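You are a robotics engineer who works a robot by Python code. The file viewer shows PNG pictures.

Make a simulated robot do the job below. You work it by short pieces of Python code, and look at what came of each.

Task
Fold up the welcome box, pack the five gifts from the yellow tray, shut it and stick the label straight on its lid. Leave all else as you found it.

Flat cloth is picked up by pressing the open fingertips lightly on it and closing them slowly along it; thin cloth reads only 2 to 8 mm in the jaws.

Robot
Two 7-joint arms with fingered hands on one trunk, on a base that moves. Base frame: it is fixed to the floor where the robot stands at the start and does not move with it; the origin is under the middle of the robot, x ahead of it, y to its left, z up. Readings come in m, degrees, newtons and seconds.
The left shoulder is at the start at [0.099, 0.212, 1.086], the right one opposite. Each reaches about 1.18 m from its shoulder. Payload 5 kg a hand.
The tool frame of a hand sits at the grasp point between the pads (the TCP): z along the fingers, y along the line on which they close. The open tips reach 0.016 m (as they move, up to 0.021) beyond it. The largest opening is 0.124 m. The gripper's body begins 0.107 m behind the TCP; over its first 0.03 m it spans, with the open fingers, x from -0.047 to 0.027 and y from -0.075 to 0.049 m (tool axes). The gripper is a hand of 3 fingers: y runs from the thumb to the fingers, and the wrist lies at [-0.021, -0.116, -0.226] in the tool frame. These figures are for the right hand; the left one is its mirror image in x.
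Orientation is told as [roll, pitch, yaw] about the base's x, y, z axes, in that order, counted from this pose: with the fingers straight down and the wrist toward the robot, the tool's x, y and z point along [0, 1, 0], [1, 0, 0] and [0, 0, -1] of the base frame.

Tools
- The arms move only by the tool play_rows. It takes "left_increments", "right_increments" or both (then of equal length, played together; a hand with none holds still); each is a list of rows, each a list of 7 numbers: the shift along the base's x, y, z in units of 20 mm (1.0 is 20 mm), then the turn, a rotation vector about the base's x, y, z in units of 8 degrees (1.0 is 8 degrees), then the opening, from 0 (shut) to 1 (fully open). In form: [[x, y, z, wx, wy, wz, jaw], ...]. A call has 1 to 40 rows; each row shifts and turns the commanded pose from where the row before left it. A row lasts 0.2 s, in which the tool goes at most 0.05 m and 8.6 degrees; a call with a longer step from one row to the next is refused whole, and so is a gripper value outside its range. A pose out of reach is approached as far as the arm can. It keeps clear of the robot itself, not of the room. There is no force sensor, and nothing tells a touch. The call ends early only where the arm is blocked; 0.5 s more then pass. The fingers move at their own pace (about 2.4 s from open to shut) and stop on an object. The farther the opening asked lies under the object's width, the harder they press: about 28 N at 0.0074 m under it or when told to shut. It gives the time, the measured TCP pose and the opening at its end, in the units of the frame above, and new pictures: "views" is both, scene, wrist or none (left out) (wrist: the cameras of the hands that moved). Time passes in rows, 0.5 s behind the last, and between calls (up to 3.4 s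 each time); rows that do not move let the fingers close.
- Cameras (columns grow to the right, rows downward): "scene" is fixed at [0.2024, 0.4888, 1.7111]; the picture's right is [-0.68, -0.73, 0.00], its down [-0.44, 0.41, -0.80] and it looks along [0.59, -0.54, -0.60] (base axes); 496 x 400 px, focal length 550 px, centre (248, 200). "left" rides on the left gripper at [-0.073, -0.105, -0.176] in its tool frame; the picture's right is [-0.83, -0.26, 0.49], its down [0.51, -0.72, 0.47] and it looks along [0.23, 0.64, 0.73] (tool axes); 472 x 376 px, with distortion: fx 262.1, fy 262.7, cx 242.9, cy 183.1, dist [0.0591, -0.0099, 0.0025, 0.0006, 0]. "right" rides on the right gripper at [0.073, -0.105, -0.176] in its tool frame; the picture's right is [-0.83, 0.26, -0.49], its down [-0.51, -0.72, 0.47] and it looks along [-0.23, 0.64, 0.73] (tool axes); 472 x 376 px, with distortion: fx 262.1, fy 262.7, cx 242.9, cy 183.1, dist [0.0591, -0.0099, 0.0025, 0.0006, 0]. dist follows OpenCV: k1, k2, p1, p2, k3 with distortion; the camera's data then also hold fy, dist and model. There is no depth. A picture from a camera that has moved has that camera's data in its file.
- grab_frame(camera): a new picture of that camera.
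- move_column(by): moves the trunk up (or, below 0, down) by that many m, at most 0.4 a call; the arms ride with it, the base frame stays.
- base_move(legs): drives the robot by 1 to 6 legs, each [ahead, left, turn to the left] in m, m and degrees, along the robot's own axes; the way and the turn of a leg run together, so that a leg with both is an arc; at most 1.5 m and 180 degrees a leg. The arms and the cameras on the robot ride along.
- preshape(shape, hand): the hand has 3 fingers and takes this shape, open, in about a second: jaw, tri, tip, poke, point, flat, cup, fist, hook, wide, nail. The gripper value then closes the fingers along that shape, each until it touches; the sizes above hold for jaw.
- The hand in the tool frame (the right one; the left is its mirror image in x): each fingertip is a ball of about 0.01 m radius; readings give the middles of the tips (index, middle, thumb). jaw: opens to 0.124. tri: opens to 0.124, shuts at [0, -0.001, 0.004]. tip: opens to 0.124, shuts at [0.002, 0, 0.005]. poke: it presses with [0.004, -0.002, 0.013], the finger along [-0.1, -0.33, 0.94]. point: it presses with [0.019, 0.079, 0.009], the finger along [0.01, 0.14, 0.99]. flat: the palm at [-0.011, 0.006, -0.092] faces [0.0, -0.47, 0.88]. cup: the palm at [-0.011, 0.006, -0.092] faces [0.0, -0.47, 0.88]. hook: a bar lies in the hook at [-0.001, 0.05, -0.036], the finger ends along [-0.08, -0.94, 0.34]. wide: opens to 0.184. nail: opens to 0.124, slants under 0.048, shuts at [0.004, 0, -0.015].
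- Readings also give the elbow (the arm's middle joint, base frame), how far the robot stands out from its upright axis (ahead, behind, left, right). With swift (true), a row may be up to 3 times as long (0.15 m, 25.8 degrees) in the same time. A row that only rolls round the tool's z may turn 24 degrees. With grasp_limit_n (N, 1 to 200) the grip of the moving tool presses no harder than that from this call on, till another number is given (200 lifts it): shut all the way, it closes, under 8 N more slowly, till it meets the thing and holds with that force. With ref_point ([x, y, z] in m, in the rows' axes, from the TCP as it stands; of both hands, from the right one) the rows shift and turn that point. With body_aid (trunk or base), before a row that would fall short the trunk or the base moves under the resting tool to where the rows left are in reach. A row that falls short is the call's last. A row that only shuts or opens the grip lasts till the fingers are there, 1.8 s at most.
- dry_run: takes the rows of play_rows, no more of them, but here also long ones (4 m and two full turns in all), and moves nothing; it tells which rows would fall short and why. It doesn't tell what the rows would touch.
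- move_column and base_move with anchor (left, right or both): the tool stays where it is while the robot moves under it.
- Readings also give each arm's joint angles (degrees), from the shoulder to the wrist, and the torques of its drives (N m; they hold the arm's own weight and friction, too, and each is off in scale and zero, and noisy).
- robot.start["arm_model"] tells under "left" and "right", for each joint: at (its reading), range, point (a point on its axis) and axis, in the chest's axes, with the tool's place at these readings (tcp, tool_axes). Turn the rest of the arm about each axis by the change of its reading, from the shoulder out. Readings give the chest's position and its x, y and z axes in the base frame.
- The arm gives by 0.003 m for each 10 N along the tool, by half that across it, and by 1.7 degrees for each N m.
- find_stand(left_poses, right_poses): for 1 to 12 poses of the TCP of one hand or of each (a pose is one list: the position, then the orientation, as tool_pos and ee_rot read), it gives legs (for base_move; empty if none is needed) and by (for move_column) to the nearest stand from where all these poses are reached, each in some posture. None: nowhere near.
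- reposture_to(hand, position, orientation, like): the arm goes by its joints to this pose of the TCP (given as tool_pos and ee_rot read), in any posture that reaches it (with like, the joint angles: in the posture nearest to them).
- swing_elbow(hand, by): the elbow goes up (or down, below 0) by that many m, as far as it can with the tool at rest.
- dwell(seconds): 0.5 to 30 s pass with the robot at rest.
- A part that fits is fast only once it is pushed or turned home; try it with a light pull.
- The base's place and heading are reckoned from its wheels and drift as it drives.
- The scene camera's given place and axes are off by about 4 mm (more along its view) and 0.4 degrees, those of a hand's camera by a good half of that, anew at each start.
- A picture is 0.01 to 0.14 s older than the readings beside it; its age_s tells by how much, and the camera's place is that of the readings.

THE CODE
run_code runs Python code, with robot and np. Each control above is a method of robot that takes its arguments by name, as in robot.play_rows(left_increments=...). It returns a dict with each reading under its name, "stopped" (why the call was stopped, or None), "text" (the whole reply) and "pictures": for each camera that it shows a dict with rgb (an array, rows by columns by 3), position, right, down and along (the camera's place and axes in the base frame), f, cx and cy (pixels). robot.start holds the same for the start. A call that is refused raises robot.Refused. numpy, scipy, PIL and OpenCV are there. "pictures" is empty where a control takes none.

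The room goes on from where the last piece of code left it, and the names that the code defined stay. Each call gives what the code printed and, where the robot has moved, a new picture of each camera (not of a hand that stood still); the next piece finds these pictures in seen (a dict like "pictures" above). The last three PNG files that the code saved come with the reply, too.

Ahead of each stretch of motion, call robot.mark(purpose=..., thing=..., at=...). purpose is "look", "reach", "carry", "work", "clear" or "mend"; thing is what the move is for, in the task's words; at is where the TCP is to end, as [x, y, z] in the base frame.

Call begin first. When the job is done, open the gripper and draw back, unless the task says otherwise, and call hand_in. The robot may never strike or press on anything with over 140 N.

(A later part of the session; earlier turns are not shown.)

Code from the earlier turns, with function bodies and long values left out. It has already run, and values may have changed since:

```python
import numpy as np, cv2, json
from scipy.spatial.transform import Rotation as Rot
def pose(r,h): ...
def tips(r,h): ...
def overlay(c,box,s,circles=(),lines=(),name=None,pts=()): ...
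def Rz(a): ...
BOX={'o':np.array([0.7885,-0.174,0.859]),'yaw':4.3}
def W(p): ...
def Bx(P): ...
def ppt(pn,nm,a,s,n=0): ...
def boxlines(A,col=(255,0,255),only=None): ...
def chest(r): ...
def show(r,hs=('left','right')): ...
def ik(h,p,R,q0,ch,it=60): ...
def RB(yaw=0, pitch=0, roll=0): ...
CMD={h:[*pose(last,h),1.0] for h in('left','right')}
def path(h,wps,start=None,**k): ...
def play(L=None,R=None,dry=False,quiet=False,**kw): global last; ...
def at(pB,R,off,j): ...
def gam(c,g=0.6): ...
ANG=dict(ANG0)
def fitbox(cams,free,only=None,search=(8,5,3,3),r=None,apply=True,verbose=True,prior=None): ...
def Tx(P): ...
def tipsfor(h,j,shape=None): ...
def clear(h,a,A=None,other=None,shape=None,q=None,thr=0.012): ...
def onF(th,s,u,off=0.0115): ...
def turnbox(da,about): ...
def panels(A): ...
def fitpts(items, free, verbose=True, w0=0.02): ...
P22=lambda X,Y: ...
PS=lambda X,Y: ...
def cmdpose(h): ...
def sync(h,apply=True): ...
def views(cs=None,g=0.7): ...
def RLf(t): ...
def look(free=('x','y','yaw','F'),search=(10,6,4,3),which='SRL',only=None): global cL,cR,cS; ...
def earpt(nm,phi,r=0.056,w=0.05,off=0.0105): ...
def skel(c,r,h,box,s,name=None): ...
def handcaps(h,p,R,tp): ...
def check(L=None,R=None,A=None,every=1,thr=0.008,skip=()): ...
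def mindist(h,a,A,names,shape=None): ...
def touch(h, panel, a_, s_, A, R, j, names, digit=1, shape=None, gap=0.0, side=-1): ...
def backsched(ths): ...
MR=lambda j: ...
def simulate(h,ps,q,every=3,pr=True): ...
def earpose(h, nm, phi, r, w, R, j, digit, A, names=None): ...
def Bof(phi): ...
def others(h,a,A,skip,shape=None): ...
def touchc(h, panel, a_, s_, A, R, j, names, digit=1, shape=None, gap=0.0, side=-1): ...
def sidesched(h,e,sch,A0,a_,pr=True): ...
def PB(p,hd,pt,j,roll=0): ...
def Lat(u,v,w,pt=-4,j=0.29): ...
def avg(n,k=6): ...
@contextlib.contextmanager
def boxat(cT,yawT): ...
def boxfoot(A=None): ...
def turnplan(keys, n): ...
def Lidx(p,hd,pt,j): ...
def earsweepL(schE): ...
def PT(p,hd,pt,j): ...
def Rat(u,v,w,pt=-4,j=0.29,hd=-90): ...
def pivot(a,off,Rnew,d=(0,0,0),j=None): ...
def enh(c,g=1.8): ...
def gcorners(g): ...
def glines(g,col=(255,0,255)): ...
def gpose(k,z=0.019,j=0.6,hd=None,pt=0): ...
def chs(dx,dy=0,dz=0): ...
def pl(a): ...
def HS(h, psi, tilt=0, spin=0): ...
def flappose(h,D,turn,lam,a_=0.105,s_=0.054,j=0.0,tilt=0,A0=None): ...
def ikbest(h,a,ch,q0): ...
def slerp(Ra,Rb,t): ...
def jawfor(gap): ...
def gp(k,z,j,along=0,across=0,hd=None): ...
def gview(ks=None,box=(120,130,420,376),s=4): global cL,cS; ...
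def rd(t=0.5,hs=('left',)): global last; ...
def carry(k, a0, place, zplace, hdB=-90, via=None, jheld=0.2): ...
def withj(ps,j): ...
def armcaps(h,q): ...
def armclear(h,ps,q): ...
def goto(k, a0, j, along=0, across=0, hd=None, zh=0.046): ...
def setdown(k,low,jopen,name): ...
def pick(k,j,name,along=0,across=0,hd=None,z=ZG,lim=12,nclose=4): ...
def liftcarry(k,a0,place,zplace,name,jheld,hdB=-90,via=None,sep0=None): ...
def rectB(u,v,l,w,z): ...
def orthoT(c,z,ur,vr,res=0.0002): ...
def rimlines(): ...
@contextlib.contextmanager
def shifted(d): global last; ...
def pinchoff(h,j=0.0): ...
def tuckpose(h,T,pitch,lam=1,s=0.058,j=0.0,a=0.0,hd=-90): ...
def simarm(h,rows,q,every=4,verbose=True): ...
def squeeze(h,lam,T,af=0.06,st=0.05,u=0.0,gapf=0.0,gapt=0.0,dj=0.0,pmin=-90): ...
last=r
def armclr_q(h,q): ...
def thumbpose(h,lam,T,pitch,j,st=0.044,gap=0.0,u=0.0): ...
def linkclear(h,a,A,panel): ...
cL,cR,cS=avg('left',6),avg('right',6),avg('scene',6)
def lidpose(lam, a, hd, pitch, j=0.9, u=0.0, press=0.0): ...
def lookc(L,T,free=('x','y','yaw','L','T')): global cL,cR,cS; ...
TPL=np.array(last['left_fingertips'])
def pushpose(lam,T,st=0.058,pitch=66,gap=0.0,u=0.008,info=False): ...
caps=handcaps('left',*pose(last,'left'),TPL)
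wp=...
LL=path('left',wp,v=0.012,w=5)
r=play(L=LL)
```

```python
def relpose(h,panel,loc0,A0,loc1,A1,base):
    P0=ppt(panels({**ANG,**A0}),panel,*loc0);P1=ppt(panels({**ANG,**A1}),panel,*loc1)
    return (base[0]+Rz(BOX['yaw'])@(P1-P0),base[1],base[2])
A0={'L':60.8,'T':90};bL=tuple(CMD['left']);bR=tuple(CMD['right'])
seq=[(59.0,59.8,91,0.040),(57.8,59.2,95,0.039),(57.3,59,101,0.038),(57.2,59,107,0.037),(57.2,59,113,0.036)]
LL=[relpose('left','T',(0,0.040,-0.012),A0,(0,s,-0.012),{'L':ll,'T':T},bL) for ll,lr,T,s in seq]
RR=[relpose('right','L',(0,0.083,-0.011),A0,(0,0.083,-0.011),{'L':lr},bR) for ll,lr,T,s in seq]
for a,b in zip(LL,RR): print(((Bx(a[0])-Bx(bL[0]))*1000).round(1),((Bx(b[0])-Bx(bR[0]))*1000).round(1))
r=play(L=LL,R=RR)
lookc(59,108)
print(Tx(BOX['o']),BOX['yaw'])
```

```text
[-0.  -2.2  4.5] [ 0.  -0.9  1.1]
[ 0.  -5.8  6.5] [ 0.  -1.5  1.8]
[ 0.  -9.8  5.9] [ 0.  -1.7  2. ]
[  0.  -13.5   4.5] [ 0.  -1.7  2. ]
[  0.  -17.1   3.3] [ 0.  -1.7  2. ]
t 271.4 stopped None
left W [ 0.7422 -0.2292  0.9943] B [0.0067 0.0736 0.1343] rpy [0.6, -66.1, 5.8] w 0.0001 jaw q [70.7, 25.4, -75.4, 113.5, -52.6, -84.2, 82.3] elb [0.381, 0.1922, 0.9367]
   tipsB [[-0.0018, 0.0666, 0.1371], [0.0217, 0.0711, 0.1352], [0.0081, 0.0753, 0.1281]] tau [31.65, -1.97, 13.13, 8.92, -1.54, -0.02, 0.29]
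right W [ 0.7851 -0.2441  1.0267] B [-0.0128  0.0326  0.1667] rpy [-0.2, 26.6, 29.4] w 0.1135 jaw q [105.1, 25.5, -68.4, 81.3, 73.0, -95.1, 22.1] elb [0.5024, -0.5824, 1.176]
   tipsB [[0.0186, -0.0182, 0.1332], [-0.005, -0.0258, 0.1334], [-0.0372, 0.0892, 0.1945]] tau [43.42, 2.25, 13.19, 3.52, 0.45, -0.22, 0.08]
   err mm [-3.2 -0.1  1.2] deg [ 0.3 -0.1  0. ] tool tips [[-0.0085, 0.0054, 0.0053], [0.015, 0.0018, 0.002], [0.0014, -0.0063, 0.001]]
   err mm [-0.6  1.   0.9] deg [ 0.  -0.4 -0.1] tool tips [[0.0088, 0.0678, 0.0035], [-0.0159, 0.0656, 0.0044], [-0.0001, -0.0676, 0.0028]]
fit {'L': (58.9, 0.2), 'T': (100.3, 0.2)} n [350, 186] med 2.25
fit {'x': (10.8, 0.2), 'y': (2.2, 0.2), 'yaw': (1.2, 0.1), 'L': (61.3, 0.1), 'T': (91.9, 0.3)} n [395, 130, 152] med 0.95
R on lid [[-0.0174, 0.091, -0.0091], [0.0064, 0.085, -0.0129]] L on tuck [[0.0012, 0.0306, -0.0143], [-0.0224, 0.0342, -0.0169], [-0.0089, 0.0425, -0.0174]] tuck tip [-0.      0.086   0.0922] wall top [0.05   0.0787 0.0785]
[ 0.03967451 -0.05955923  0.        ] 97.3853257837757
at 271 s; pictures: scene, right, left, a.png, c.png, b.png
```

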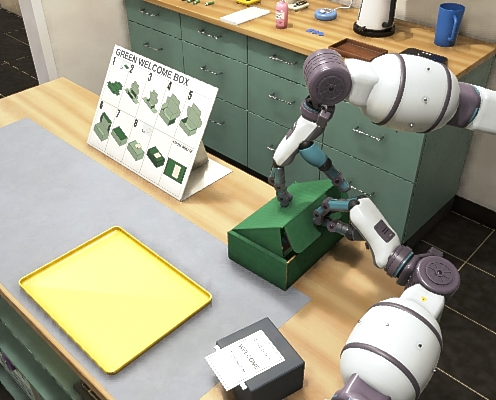

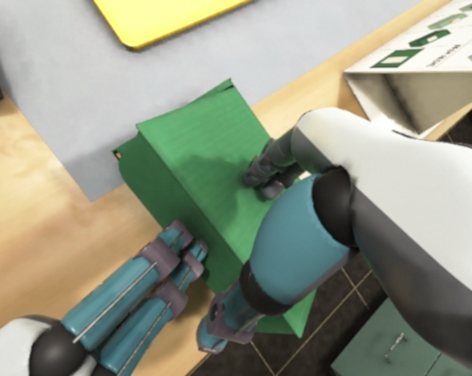

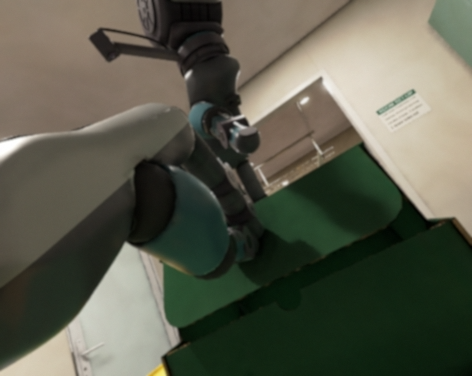

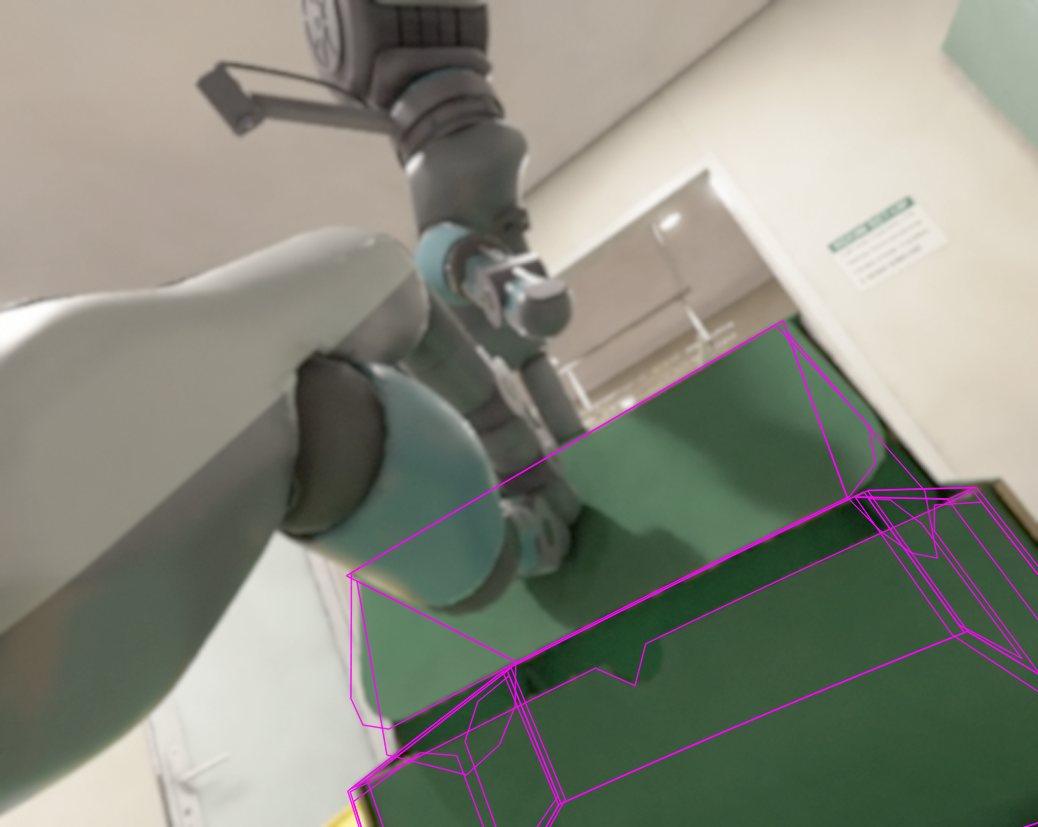

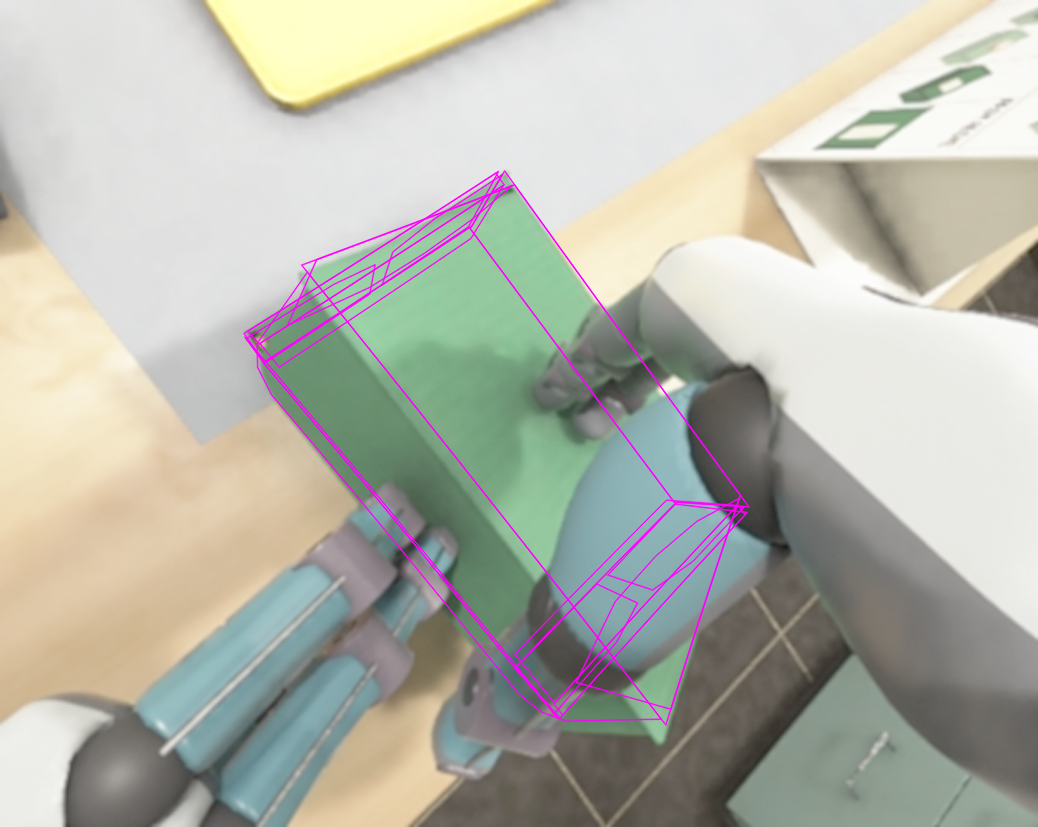

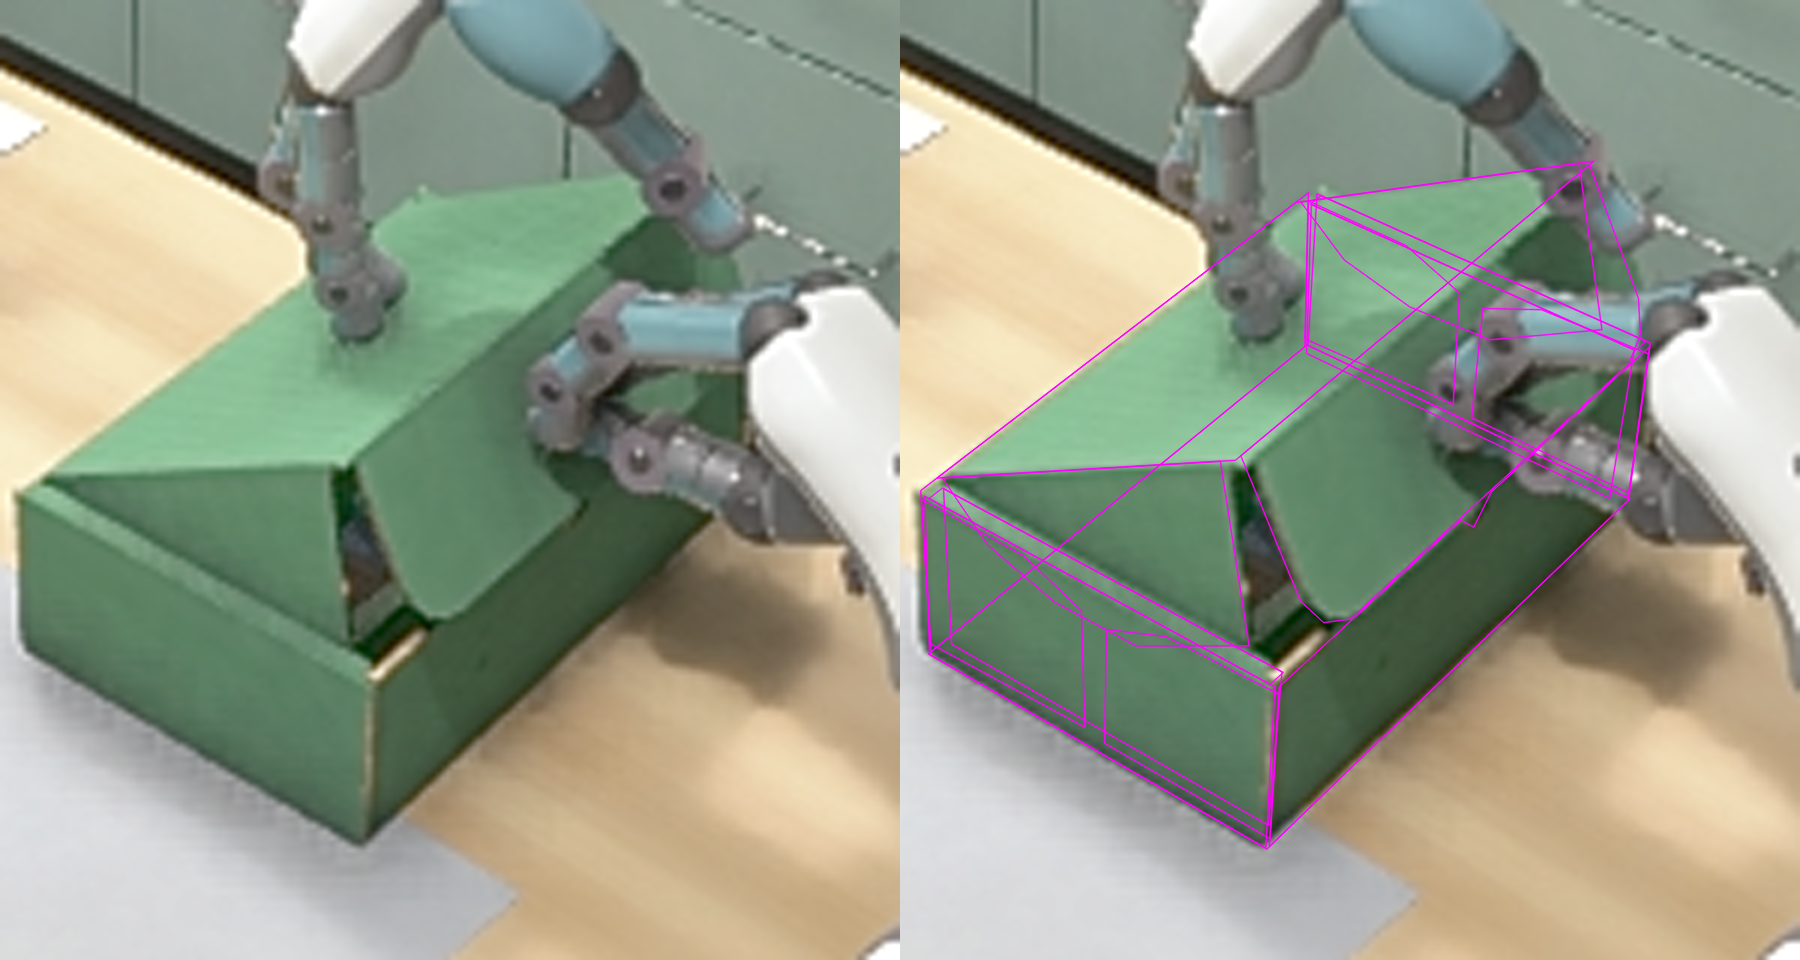

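```python
def gripback(lam,gap=0.0,zf=0.068,hd=4,j=1.0,u=0.0,tgap=0.0):
    h='right';pn=panels({**ANG,'L':lam});M=pn['L'][0];tp=tipsfor(h,j);vb=ppt(pn,'B',0,zf,0)[1]-0.0015-0.0095-gap
    def mk(pt):
        R_=RB(-90+hd,pt);p=at([u,vb,zf],R_,tp[:2].mean(0),j)[0];X=Bx(p+tp@R_.T);p=p-Rz(BOX['yaw'])@np.array([0,X[:2,1].max()-vb,0]);X=Bx(p+tp@R_.T)
        return (p,R_,j),(X[2]-M[:3,3])@M[:3,:3]
    lo,hi=-60,20
    for _ in range(30):
        m=(lo+hi)/2
        if -mk(m)[1][2]>0.0145+tgap: lo=m
        else: hi=m
    return mk(m)[0],m,mk(m)[1]
qR=np.array(last['right_joint angles'])
for lam in(56,58,60,66,75,85,92):
    a,pt,loc=gripback(lam);q,e,pts=ik('right',a[0],a[1],qR,chest(last));print(lam,round(pt,1),loc.round(3),Bx(a[0]).round(3),q.round(0),round(e,4),clear('right',a,{'L':lam,'T':100},thr=0.012))
tg=gripback(59,gap=0.008)[0];c=tuple(CMD['right'])
def fpose(pB,R_,j): return at(pB,R_,tipsfor('right',j)[:2].mean(0),j)
wp=[fpose([0.005,-0.045,0.135],slerp(c[1],tg[1],0.2),0.96),fpose([0.002,-0.088,0.108],slerp(c[1],tg[1],0.7),1.0),fpose([0.0,-0.103,0.085],slerp(c[1],tg[1],0.95),1.0),tg]
RR=path('right',wp,v=0.022,w=6)
check(R=RR,A={'L':59,'T':92},thr=0.015)
print([Bx(p[0]+tipsfor('right',p[2])[2]@p[1].T).round(3).tolist() for p in RR])
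play(R=RR,dry=True);
```

```text
56 -41.7 [ 0.004  0.127 -0.015] [-0.    -0.043  0.119] [109.   7. -72.  39.  74. -99.  20.] 0.0 {'B': ('idx2', 1), 'L': ('thb2', 3)}
58 -39.9 [ 0.004  0.127 -0.015] [-0.    -0.041  0.118] [108.   8. -72.  43.  73. -98.  22.] 0.0 {'B': ('idx2', 1), 'L': ('thb2', 3)}
60 -38.1 [ 0.004  0.127 -0.014] [-0.    -0.04   0.116] [107.  10. -71.  47.  72. -97.  23.] 0.0 {'B': ('idx2', 1), 'L': ('idx2', 3)}
66 -32.8 [ 0.005  0.127 -0.014] [-0.001 -0.035  0.111] [106.  14. -71.  57.  70. -94.  28.] 0.0 {'B': ('idx2', 1), 'L': ('idx2', 2)}
75 -24.7 [ 0.006  0.128 -0.014] [-0.001 -0.03   0.102] [103.  19. -70.  68.  66. -89.  33.] 0.0 {'B': ('idx2', 1), 'L': ('idx2', 1)}
85 -15.6 [ 0.006  0.129 -0.015] [-0.001 -0.026  0.092] [100.  24. -70.  78.  60. -83.  38.] 0.0 {'B': ('idx2', -1), 'L': ('idx2', -1)}
92 -9.3 [ 0.006  0.129 -0.014] [-0.002 -0.023  0.084] [ 98.  27. -70.  84.  54. -79.  42.] 0.0 {'B': ('idx2', -2), 'L': ('idx2', -2)}
0  R {L: (idx2, 0)}
1  R {L: (idx2, 13)}
4  R {B: (idx2, 12), L: (idx2, 12)}
5  R {B: (idx2, 10), L: (idx2, 10)}
6  R {B: (idx2, 9), L: (thb2, 3)}
rows 7 worst 0 ('right', [108.0, 9.0, -71.0, 46.0, 72.0, -96.0, 23.0], [0.54, -0.45, 1.19])
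[[-0.035, 0.091, 0.197], [-0.031, 0.072, 0.204], [-0.024, 0.054, 0.199], [-0.017, 0.036, 0.193], [-0.011, 0.02, 0.183], [-0.006, 0.011, 0.167], [-0.004, 0.012, 0.157]]
7 rows: every row is in reach
right fingertips at the last pose, as now bent (base frame): [[0.922, -0.201, 0.931], [0.925, -0.225, 0.931], [0.819, -0.231, 1.014]]
at 271 s; pictures: scene
```

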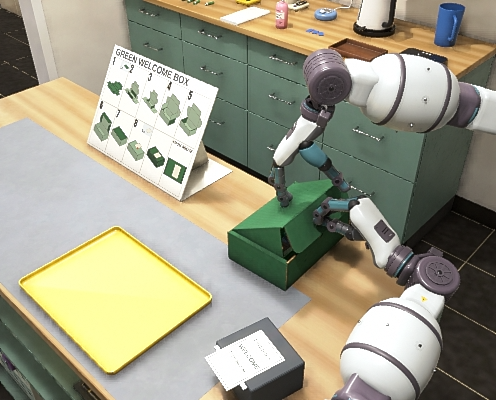

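```python
def tippush(lam,T,s=0.05,pitch=58,gap=0.0,u=0.0,j=0.5):
    h='left';pn=panels({**ANG,'L':lam,'T':T});c=ppt(pn,'T',0,s,-(0.0115+gap));c[0]=u
    return at(c,RB(-90,pitch),tipsfor(h,j)[:2].mean(0),j)
for l,T,s in((59,66,0.054),(59,88,0.05),(59,110,0.046),(66,108,0.046),(69,106,0.046)):
    a=tippush(l,T,s);print(Bx(a[0]).round(3),clear('left',a,{'L':l,'T':T},thr=0.03),{k:v for k,v in linkclear('left',a,{'L':l,'T':T},'T').items() if k[-1]!='0'})
bL=tuple(CMD['left']);dv=Rz(BOX['yaw'])@np.array([0,1.,0])
hold=(bL[0]+dv*0.005+[0,0,0.001],bL[1],0.0)
pre=tippush(59,66,0.054,gap=0.012)
back=at([0.004,0.118,0.168],RB(-90,62),TPL[:2].mean(0),0.0)
LL=[(bL[0]+dv*0.0025,bL[1],0.0)]+[hold]*6+path('left',[back],start=hold,n=3)
mid=at([0.003,0.116,0.166],RB(-90,60),tipsfor('left',0.25)[:2].mean(0),0.25)
LL+=path('left',[mid,pre],start=back,n=6,ease=False)
check(L=LL,R=RR,A=[{'L':59,'T':88}]*7+[{'L':59,'T':80},{'L':59,'T':68}]+[{'L':59,'T':66}]*9,thr=0.012)
print(simarm('left',LL+[tippush(59,110,0.046),tippush(68,108,0.046)],np.array(last['left_joint angles']),every=4))
play(L=LL,R=RR,dry=True);
```

```text
[-0.003  0.124  0.111] {'T': ('idx2', 1)} {'idx1': 19.9, 'idx2': 0.8, 'mid1': 19.9, 'mid2': 1.2, 'thb1': 61.9, 'thb2': 46.6}
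[-0.003  0.11   0.097] {'T': ('idx2', 1)} {'idx1': 18.3, 'idx2': 0.9, 'mid1': 15.5, 'mid2': 1.1, 'thb1': 63.9, 'thb2': 46.1}
[-0.003  0.094  0.089] {'F': ('thb2', 23), 'L': ('mid1', 22), 'T': ('mid2', 1)} {'idx1': 14.0, 'idx2': 1.1, 'mid1': 8.9, 'mid2': 0.9, 'thb1': 70.3, 'thb2': 50.6}
[-0.003  0.099  0.071] {'table': ('thb2', 24), 'F': ('idx2', 13), 'L': ('mid1', 20), 'T': ('mid2', 1)} {'idx1': 12.7, 'idx2': 1.1, 'mid1': 7.1, 'mid2': 0.9, 'thb1': 72.9, 'thb2': 53.0}
[-0.003  0.102  0.063] {'table': ('thb2', 16), 'F': ('idx2', 5), 'L': ('mid1', 20), 'T': ('mid2', 1)} {'idx1': 12.5, 'idx2': 1.1, 'mid1': 6.8, 'mid2': 0.9, 'thb1': 73.4, 'thb2': 53.5}
0  L {T: (thb2, -4)} R {L: (idx2, 0)}
1  L {T: (thb2, -2)}
5  L {T: (thb2, -2)} R {B: (idx2, 10), L: (idx2, 10)}
6  L {T: (thb2, -2)} R {B: (idx2, 9), L: (thb2, 3)}
7  L {T: (thb2, 3)} R {B: (idx2, 9), L: (thb2, 3)}
8  R {B: (idx2, 9), L: (thb2, 3)}
rows 16 worst -4 ('left', [68.0, 23.0, -75.0, 119.0, -47.0, -90.0, 76.0], [0.38, 0.17, 0.92]) ('right', [108.0, 9.0, -71.0, 46.0, 72.0, -96.0, 23.0], [0.54, -0.45, 1.19])
   0 [71.0, 25.0, -75.0, 114.0, -53.0, -84.0, 83.0] e 0.0 elb [0.38, 0.19, 0.94] wr [0.49, -0.24, 0.98] clr 0.039
   4 [71.0, 25.0, -75.0, 114.0, -53.0, -84.0, 82.0] e 0.0 elb [0.38, 0.19, 0.94] wr [0.49, -0.24, 0.98] clr 0.04
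   8 [71.0, 24.0, -74.0, 119.0, -49.0, -89.0, 76.0] e 0.0 elb [0.39, 0.18, 0.93] wr [0.46, -0.25, 1.02] clr 0.043
   12 [70.0, 23.0, -74.0, 121.0, -48.0, -91.0, 75.0] e 0.0 elb [0.38, 0.17, 0.93] wr [0.44, -0.25, 1.02] clr 0.042
   16 [68.0, 23.0, -75.0, 113.0, -47.0, -86.0, 81.0] e 0.0 elb [0.37, 0.18, 0.92] wr [0.48, -0.25, 0.97] clr 0.033
   17 [67.0, 23.0, -76.0, 111.0, -49.0, -86.0, 83.0] e 0.0 elb [0.37, 0.18, 0.91] wr [0.48, -0.25, 0.95] clr 0.019
(array([ 67.02827182,  23.33953646, -75.66116284, 111.45385689,
       -48.98007229, -85.81881932,  82.60904977]), {'margin': 23, 'err': np.float64(0.0001), 'clear': np.float64(0.019), 'dq': 6})
16 rows: every row is in reach
left fingertips at the last pose, as now bent (base frame): [[0.705, -0.253, 0.983], [0.698, -0.23, 0.982], [0.696, -0.245, 0.976]]
right fingertips at the last pose, as now bent (base frame): [[0.922, -0.201, 0.931], [0.925, -0.225, 0.931], [0.819, -0.231, 1.014]]
at 271 s; pictures: scene
```

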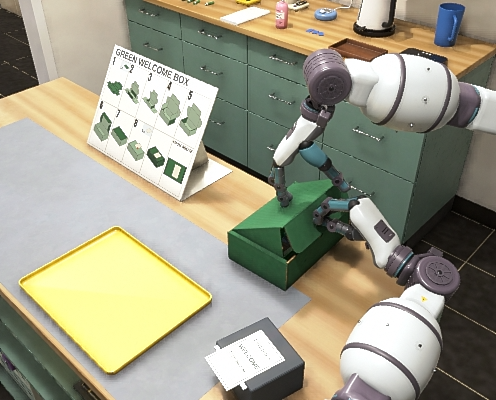

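```python
JL=0.55
pre=tippush(59,66,0.054,gap=0.012,j=JL)
mid=at([0.003,0.116,0.166],RB(-90,60),tipsfor('left',0.28)[:2].mean(0),0.28)
LL=LL[:10]+path('left',[mid,pre],start=back,n=6,ease=False)+[pre]
robot.mark(purpose='mend',thing='back wall of the box and tuck flap',at=tg[0].tolist())
r=play(L=LL,R=RR)
lookc(59,66)
print(Tx(BOX['o']),BOX['yaw'])
pn=panels(ANG);print('R tips',Bx(tips(last,'right')).round(4).tolist(),'back wall',ppt(pn,'B',0,0.068).round(4),'thumb on lid',((Bx(tips(last,'right'))[2]-pn['L'][0][:3,3])@pn['L'][0][:3,:3]).round(4))
```

```text
t 275.3 stopped None
left W [ 0.6971 -0.2454  0.9772] B [-0.0028  0.1313  0.1172] rpy [-0.1, -58.1, 7.5] w 0.0444 jaw q [68.3, 23.0, -75.0, 118.7, -47.3, -90.7, 76.4] elb [0.3746, 0.1743, 0.9167]
   tipsB [[-0.0125, 0.1088, 0.1427], [0.012, 0.1097, 0.1436], [-0.0024, 0.1459, 0.0852]] tau [29.8, -5.03, 11.42, 10.93, -1.8, 0.36, 0.22]
right W [ 0.8736 -0.2203  0.9756] B [-0.0006 -0.047   0.1156] rpy [-0.1, 37.2, 11.7] w 0.1201 jaw q [107.5, 9.3, -70.9, 45.8, 71.5, -96.6, 22.2] elb [0.5373, -0.4526, 1.1882]
   tipsB [[0.0114, -0.1009, 0.0699], [-0.013, -0.1024, 0.0678], [-0.0051, 0.0124, 0.157]] tau [52.92, 0.35, 10.83, 4.47, 0.17, 0.11, 0.12]
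   err mm [ 0.6  0.4 -1.6] deg [-0.  -0.1  0. ] tool tips [[-0.0097, 0.0335, 0.0056], [0.0148, 0.0339, 0.0044], [0.0005, -0.0349, 0.0045]]
   err mm [ 0.  -0.1  0.4] deg [-0.1 -0.1  0.4] tool tips [[0.008, 0.0712, 0.0033], [-0.0165, 0.0722, 0.0052], [0.0, -0.0725, 0.003]]
fit {'L': (55.8, 0.2), 'T': (72.9, 1.3)} n [496, 94] med 1.75
fit {'x': (6.1, 0.2), 'y': (1.2, 0.1), 'yaw': (-1.2, 0.1), 'L': (57.6, 0.1), 'T': (68.7, 0.5)} n [454, 88, 121] med 0.7
R on lid [[-0.013, -0.0161, -0.0], [0.0114, -0.0189, 0.0005]] L on tuck [[0.0154, 0.0702, -0.0207], [-0.0091, 0.0708, -0.0222], [0.006, 0.1335, 0.0057]] tuck tip [-0.      0.1062  0.1235] wall top [0.05   0.0787 0.0785]
[ 0.04579841 -0.05879515  0.        ] 96.17077571441834
R tips [[0.013, -0.0945, 0.0699], [-0.0114, -0.0965, 0.0678], [-0.0059, 0.0185, 0.157]] back wall [ 0.     -0.0809  0.069 ] thumb on lid [ 0.0059  0.1264 -0.0082]
at 275 s; pictures: scene, right, left, a.png, c.png, b.png
```

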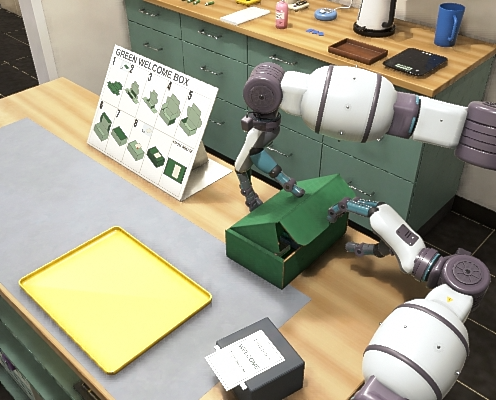

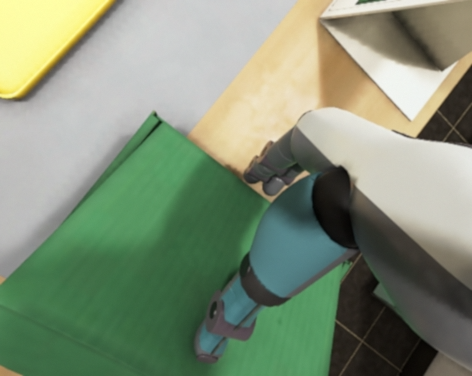

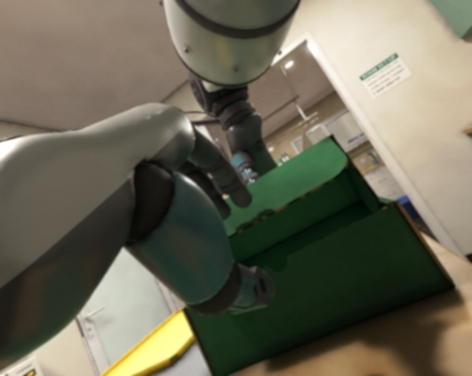

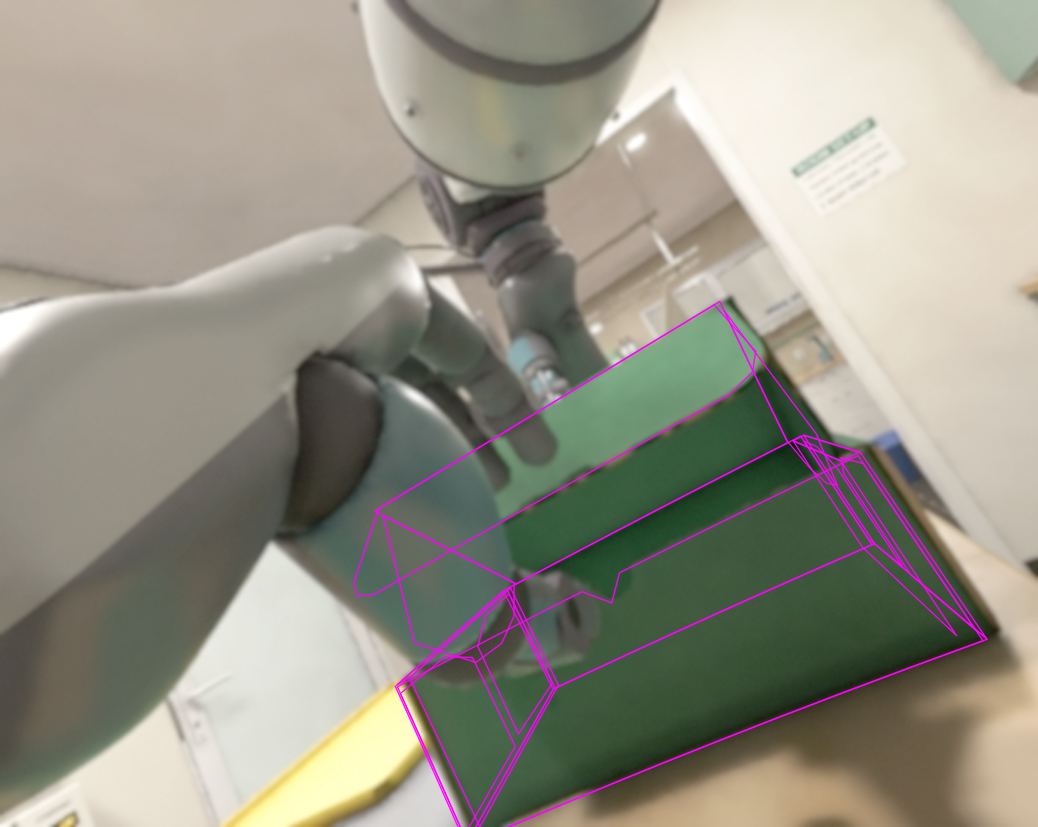

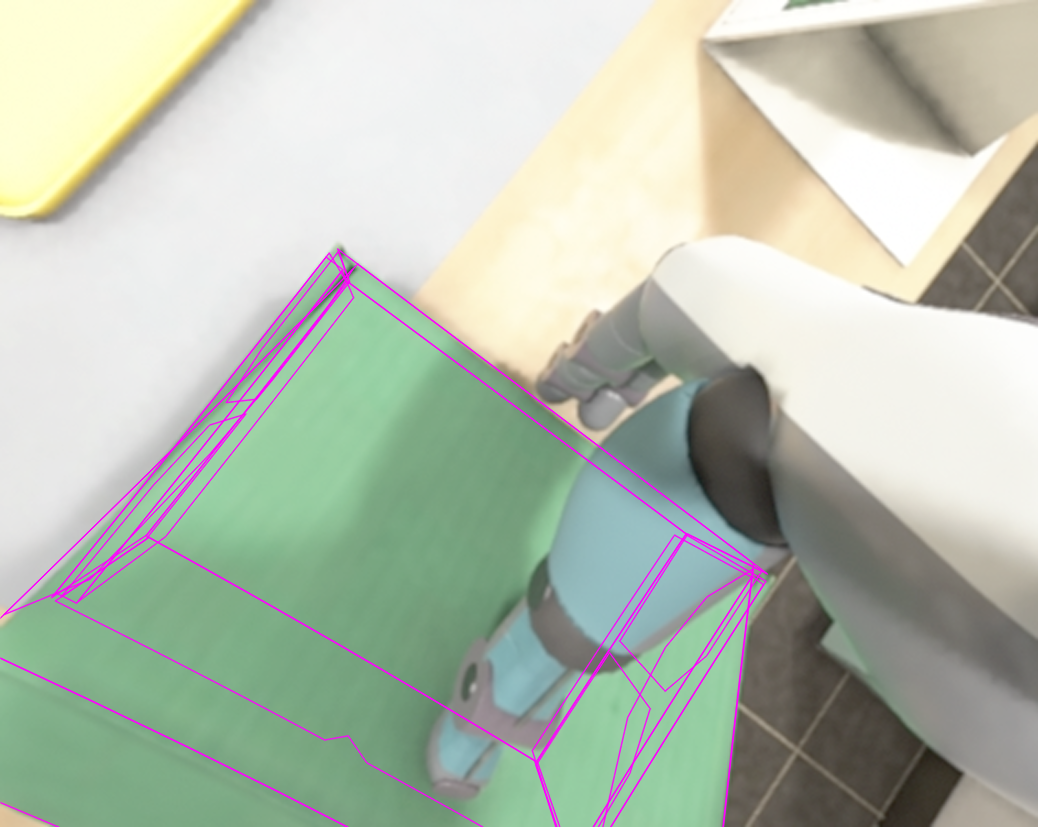

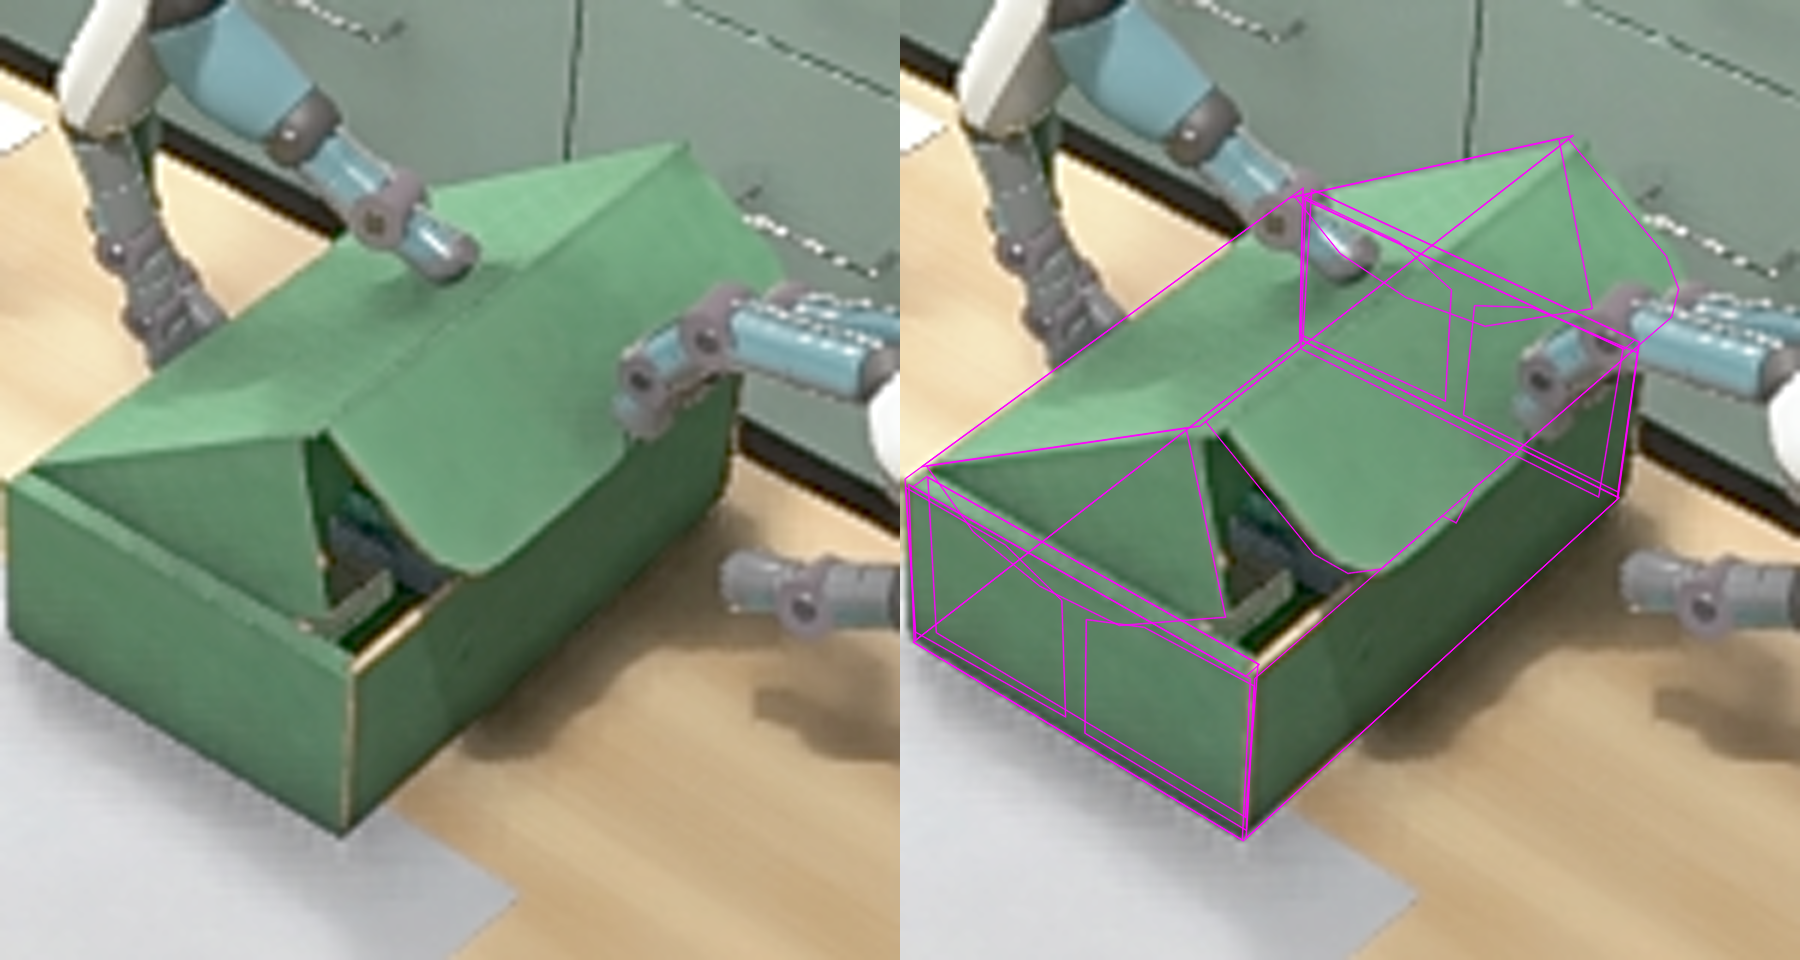

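```python
Xw=cmdpose('left');print(Bx(Xw).round(4),((Xw-CMD['left'][0])@CMD['left'][1]).round(4))
cL,cR,cS=avg('left',6),avg('right',6),avg('scene',6)
ANG.update(L=59.5,T=67)
fitbox([cS,cL,cR],['x','y','yaw','L','T'],search=(4,3))
fitbox([cS],['L','T'],search=(4,3),only=['L','T','Df'],apply=False)
fitbox([cL],['L','T'],search=(4,3),only=['L','T','Dn'],apply=False)
overlay(gam(cL,0.55),(180,100,472,330),4,lines=boxlines(ANG),name='a.png')
```

```text
[[-0.0148  0.1114  0.1523]
 [ 0.0102  0.1121  0.1524]
 [-0.0067  0.1586  0.0791]] [[-0.0089  0.0424  0.0046]
 [ 0.0161  0.0425  0.0044]
 [ 0.0002 -0.0446  0.0036]]
fit {'x': (-0.2, 0.2), 'y': (0.4, 0.1), 'yaw': (-0.3, 0.1), 'L': (57.8, 0.1), 'T': (68.2, 0.5)} n [479, 86, 114] med 0.76
fit {'L': (58.7, 0.4), 'T': (61.3, 2.0)} n [100] med 1.16
fit {'L': (57.6, 0.2), 'T': (68.9, 0.6)} n [46] med 0.67
at 276 s; pictures: scene, left, a.png
```

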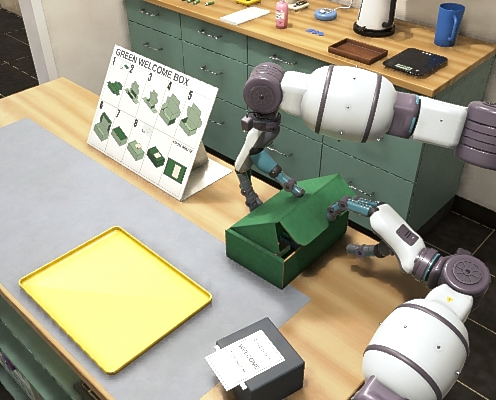

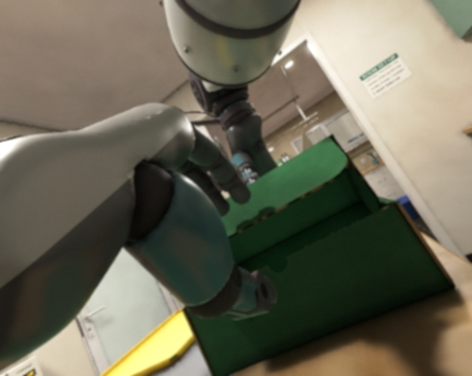

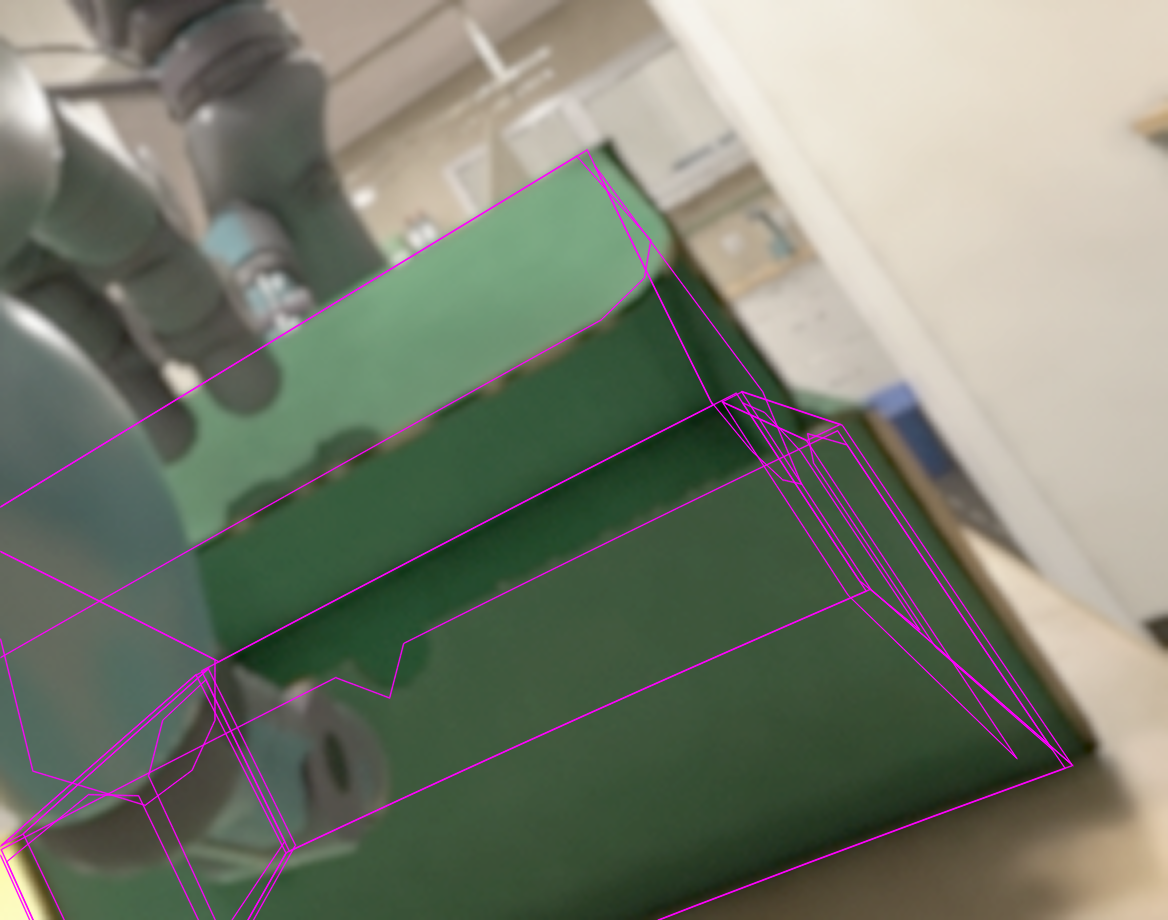

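```python
BOX['o']=W([-0.003,0,0])
wp=[tippush(57.5,67,0.054,j=JL,gap=0.002),tippush(57.5,80,0.052,j=JL),tippush(57.3,92,0.0495,j=JL),tippush(57,103,0.047,j=JL),tippush(57,113,0.045,j=JL)]
LL=path('left',wp,v=0.012,w=5)
bR=tuple(CMD['right']);off=tipsfor('right',1.0)[:2].mean(0)
Ru=lambda deg: Rot.from_rotvec(np.radians(deg)*(Rz(BOX['yaw'])@np.array([1.,0,0]))).as_matrix()
dv=Rz(BOX['yaw'])@np.array([0,1.,0])
r1=pivot(bR,off,Ru(1.2)@bR[1],dv*0.003)
print(Bx(bR[0]+tipsfor('right',1.0)@bR[1].T).round(4).tolist(),Bx(r1[0]+tipsfor('right',1.0)@r1[1].T).round(4).tolist())
assert Bx(r1[0]+tipsfor('right',1.0)@r1[1].T)[2,2]>Bx(bR[0]+tipsfor('right',1.0)@bR[1].T)[2,2]
robot.mark(purpose='work',thing='tuck flap of the lid',at=wp[-1][0].tolist())
r=play(L=LL,R=path('right',[r1],n=2))
lookc(58,108)
print(Tx(BOX['o']),BOX['yaw'])
pn=panels(ANG);print('R tips',Bx(tips(last,'right')).round(4).tolist(),'back wall',ppt(pn,'B',0,0.068).round(4),'thumb on lid',((Bx(tips(last,'right'))[2]-pn['L'][0][:3,3])@pn['L'][0][:3,:3]).round(4))
```

```text
[[0.0168, -0.0936, 0.0685], [-0.0077, -0.0957, 0.0675], [-0.0027, 0.0179, 0.1568]] [[0.0168, -0.0906, 0.0686], [-0.0077, -0.0927, 0.0674], [-0.0027, 0.019, 0.1591]]
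t 277.3 stopped None
left W [ 0.7396 -0.2402  0.9521] B [-0.0034  0.0943  0.0921] rpy [-0.1, -58.5, 6.0] w 0.066 jaw q [68.9, 24.1, -74.3, 112.8, -46.5, -84.0, 81.3] elb [0.3748, 0.1798, 0.9238]
   tipsB [[-0.0125, 0.0679, 0.1262], [0.0121, 0.0677, 0.1264], [-0.0031, 0.1142, 0.052]] tau [30.83, -3.07, 11.95, 9.25, -1.29, 0.18, 0.31]
right W [ 0.8733 -0.2208  0.9779] B [ 0.0021 -0.0407  0.1179] rpy [0.3, 38.2, 11.6] w 0.1224 jaw q [107.7, 8.7, -70.7, 44.5, 71.8, -97.3, 21.9] elb [0.5367, -0.4446, 1.188]
   tipsB [[0.0163, -0.0948, 0.0703], [-0.009, -0.0955, 0.0691], [-0.0034, 0.0178, 0.1615]] tau [52.06, 1.25, 10.51, 3.49, 0.56, -0.75, 0.18]
   err mm [-2.8 -0.6  0.8] deg [-0.  -0.5  0. ] tool tips [[-0.0091, 0.0429, 0.0047], [0.0155, 0.0432, 0.0048], [0.0004, -0.0446, 0.004]]
   err mm [ 1.7 -0.4  1.6] deg [ 0.2 -0.2  0. ] tool tips [[0.0087, 0.0729, 0.0033], [-0.0165, 0.0722, 0.0052], [0.0003, -0.0731, 0.0021]]
fit {'L': (56.4, 0.2), 'T': (93.8, 1.7)} n [536, 159] med 2.0
fit {'x': (4.1, 0.2), 'y': (2.3, 0.1), 'yaw': (0.9, 0.1), 'L': (57.3, 0.1), 'T': (89.5, 0.2)} n [457, 75, 150] med 0.79
R on lid [[-0.013, -0.0127, 0.0018], [0.0123, -0.0137, 0.0025]] L on tuck [[0.0133, 0.0486, 0.0002], [-0.0113, 0.0481, 0.0006], [0.0031, 0.1359, 0.0052]] tuck tip [-0.      0.0872  0.1056] wall top [0.05   0.0787 0.0785]
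[ 0.04994349 -0.05935793  0.        ] 96.79708629548526
R tips [[0.013, -0.0907, 0.0703], [-0.0123, -0.091, 0.0691], [-0.0049, 0.0222, 0.1615]] back wall [ 0.     -0.0809  0.069 ] thumb on lid [ 0.0049  0.132  -0.0089]
at 277 s; pictures: scene, left, a.png, c.png, b.png
```

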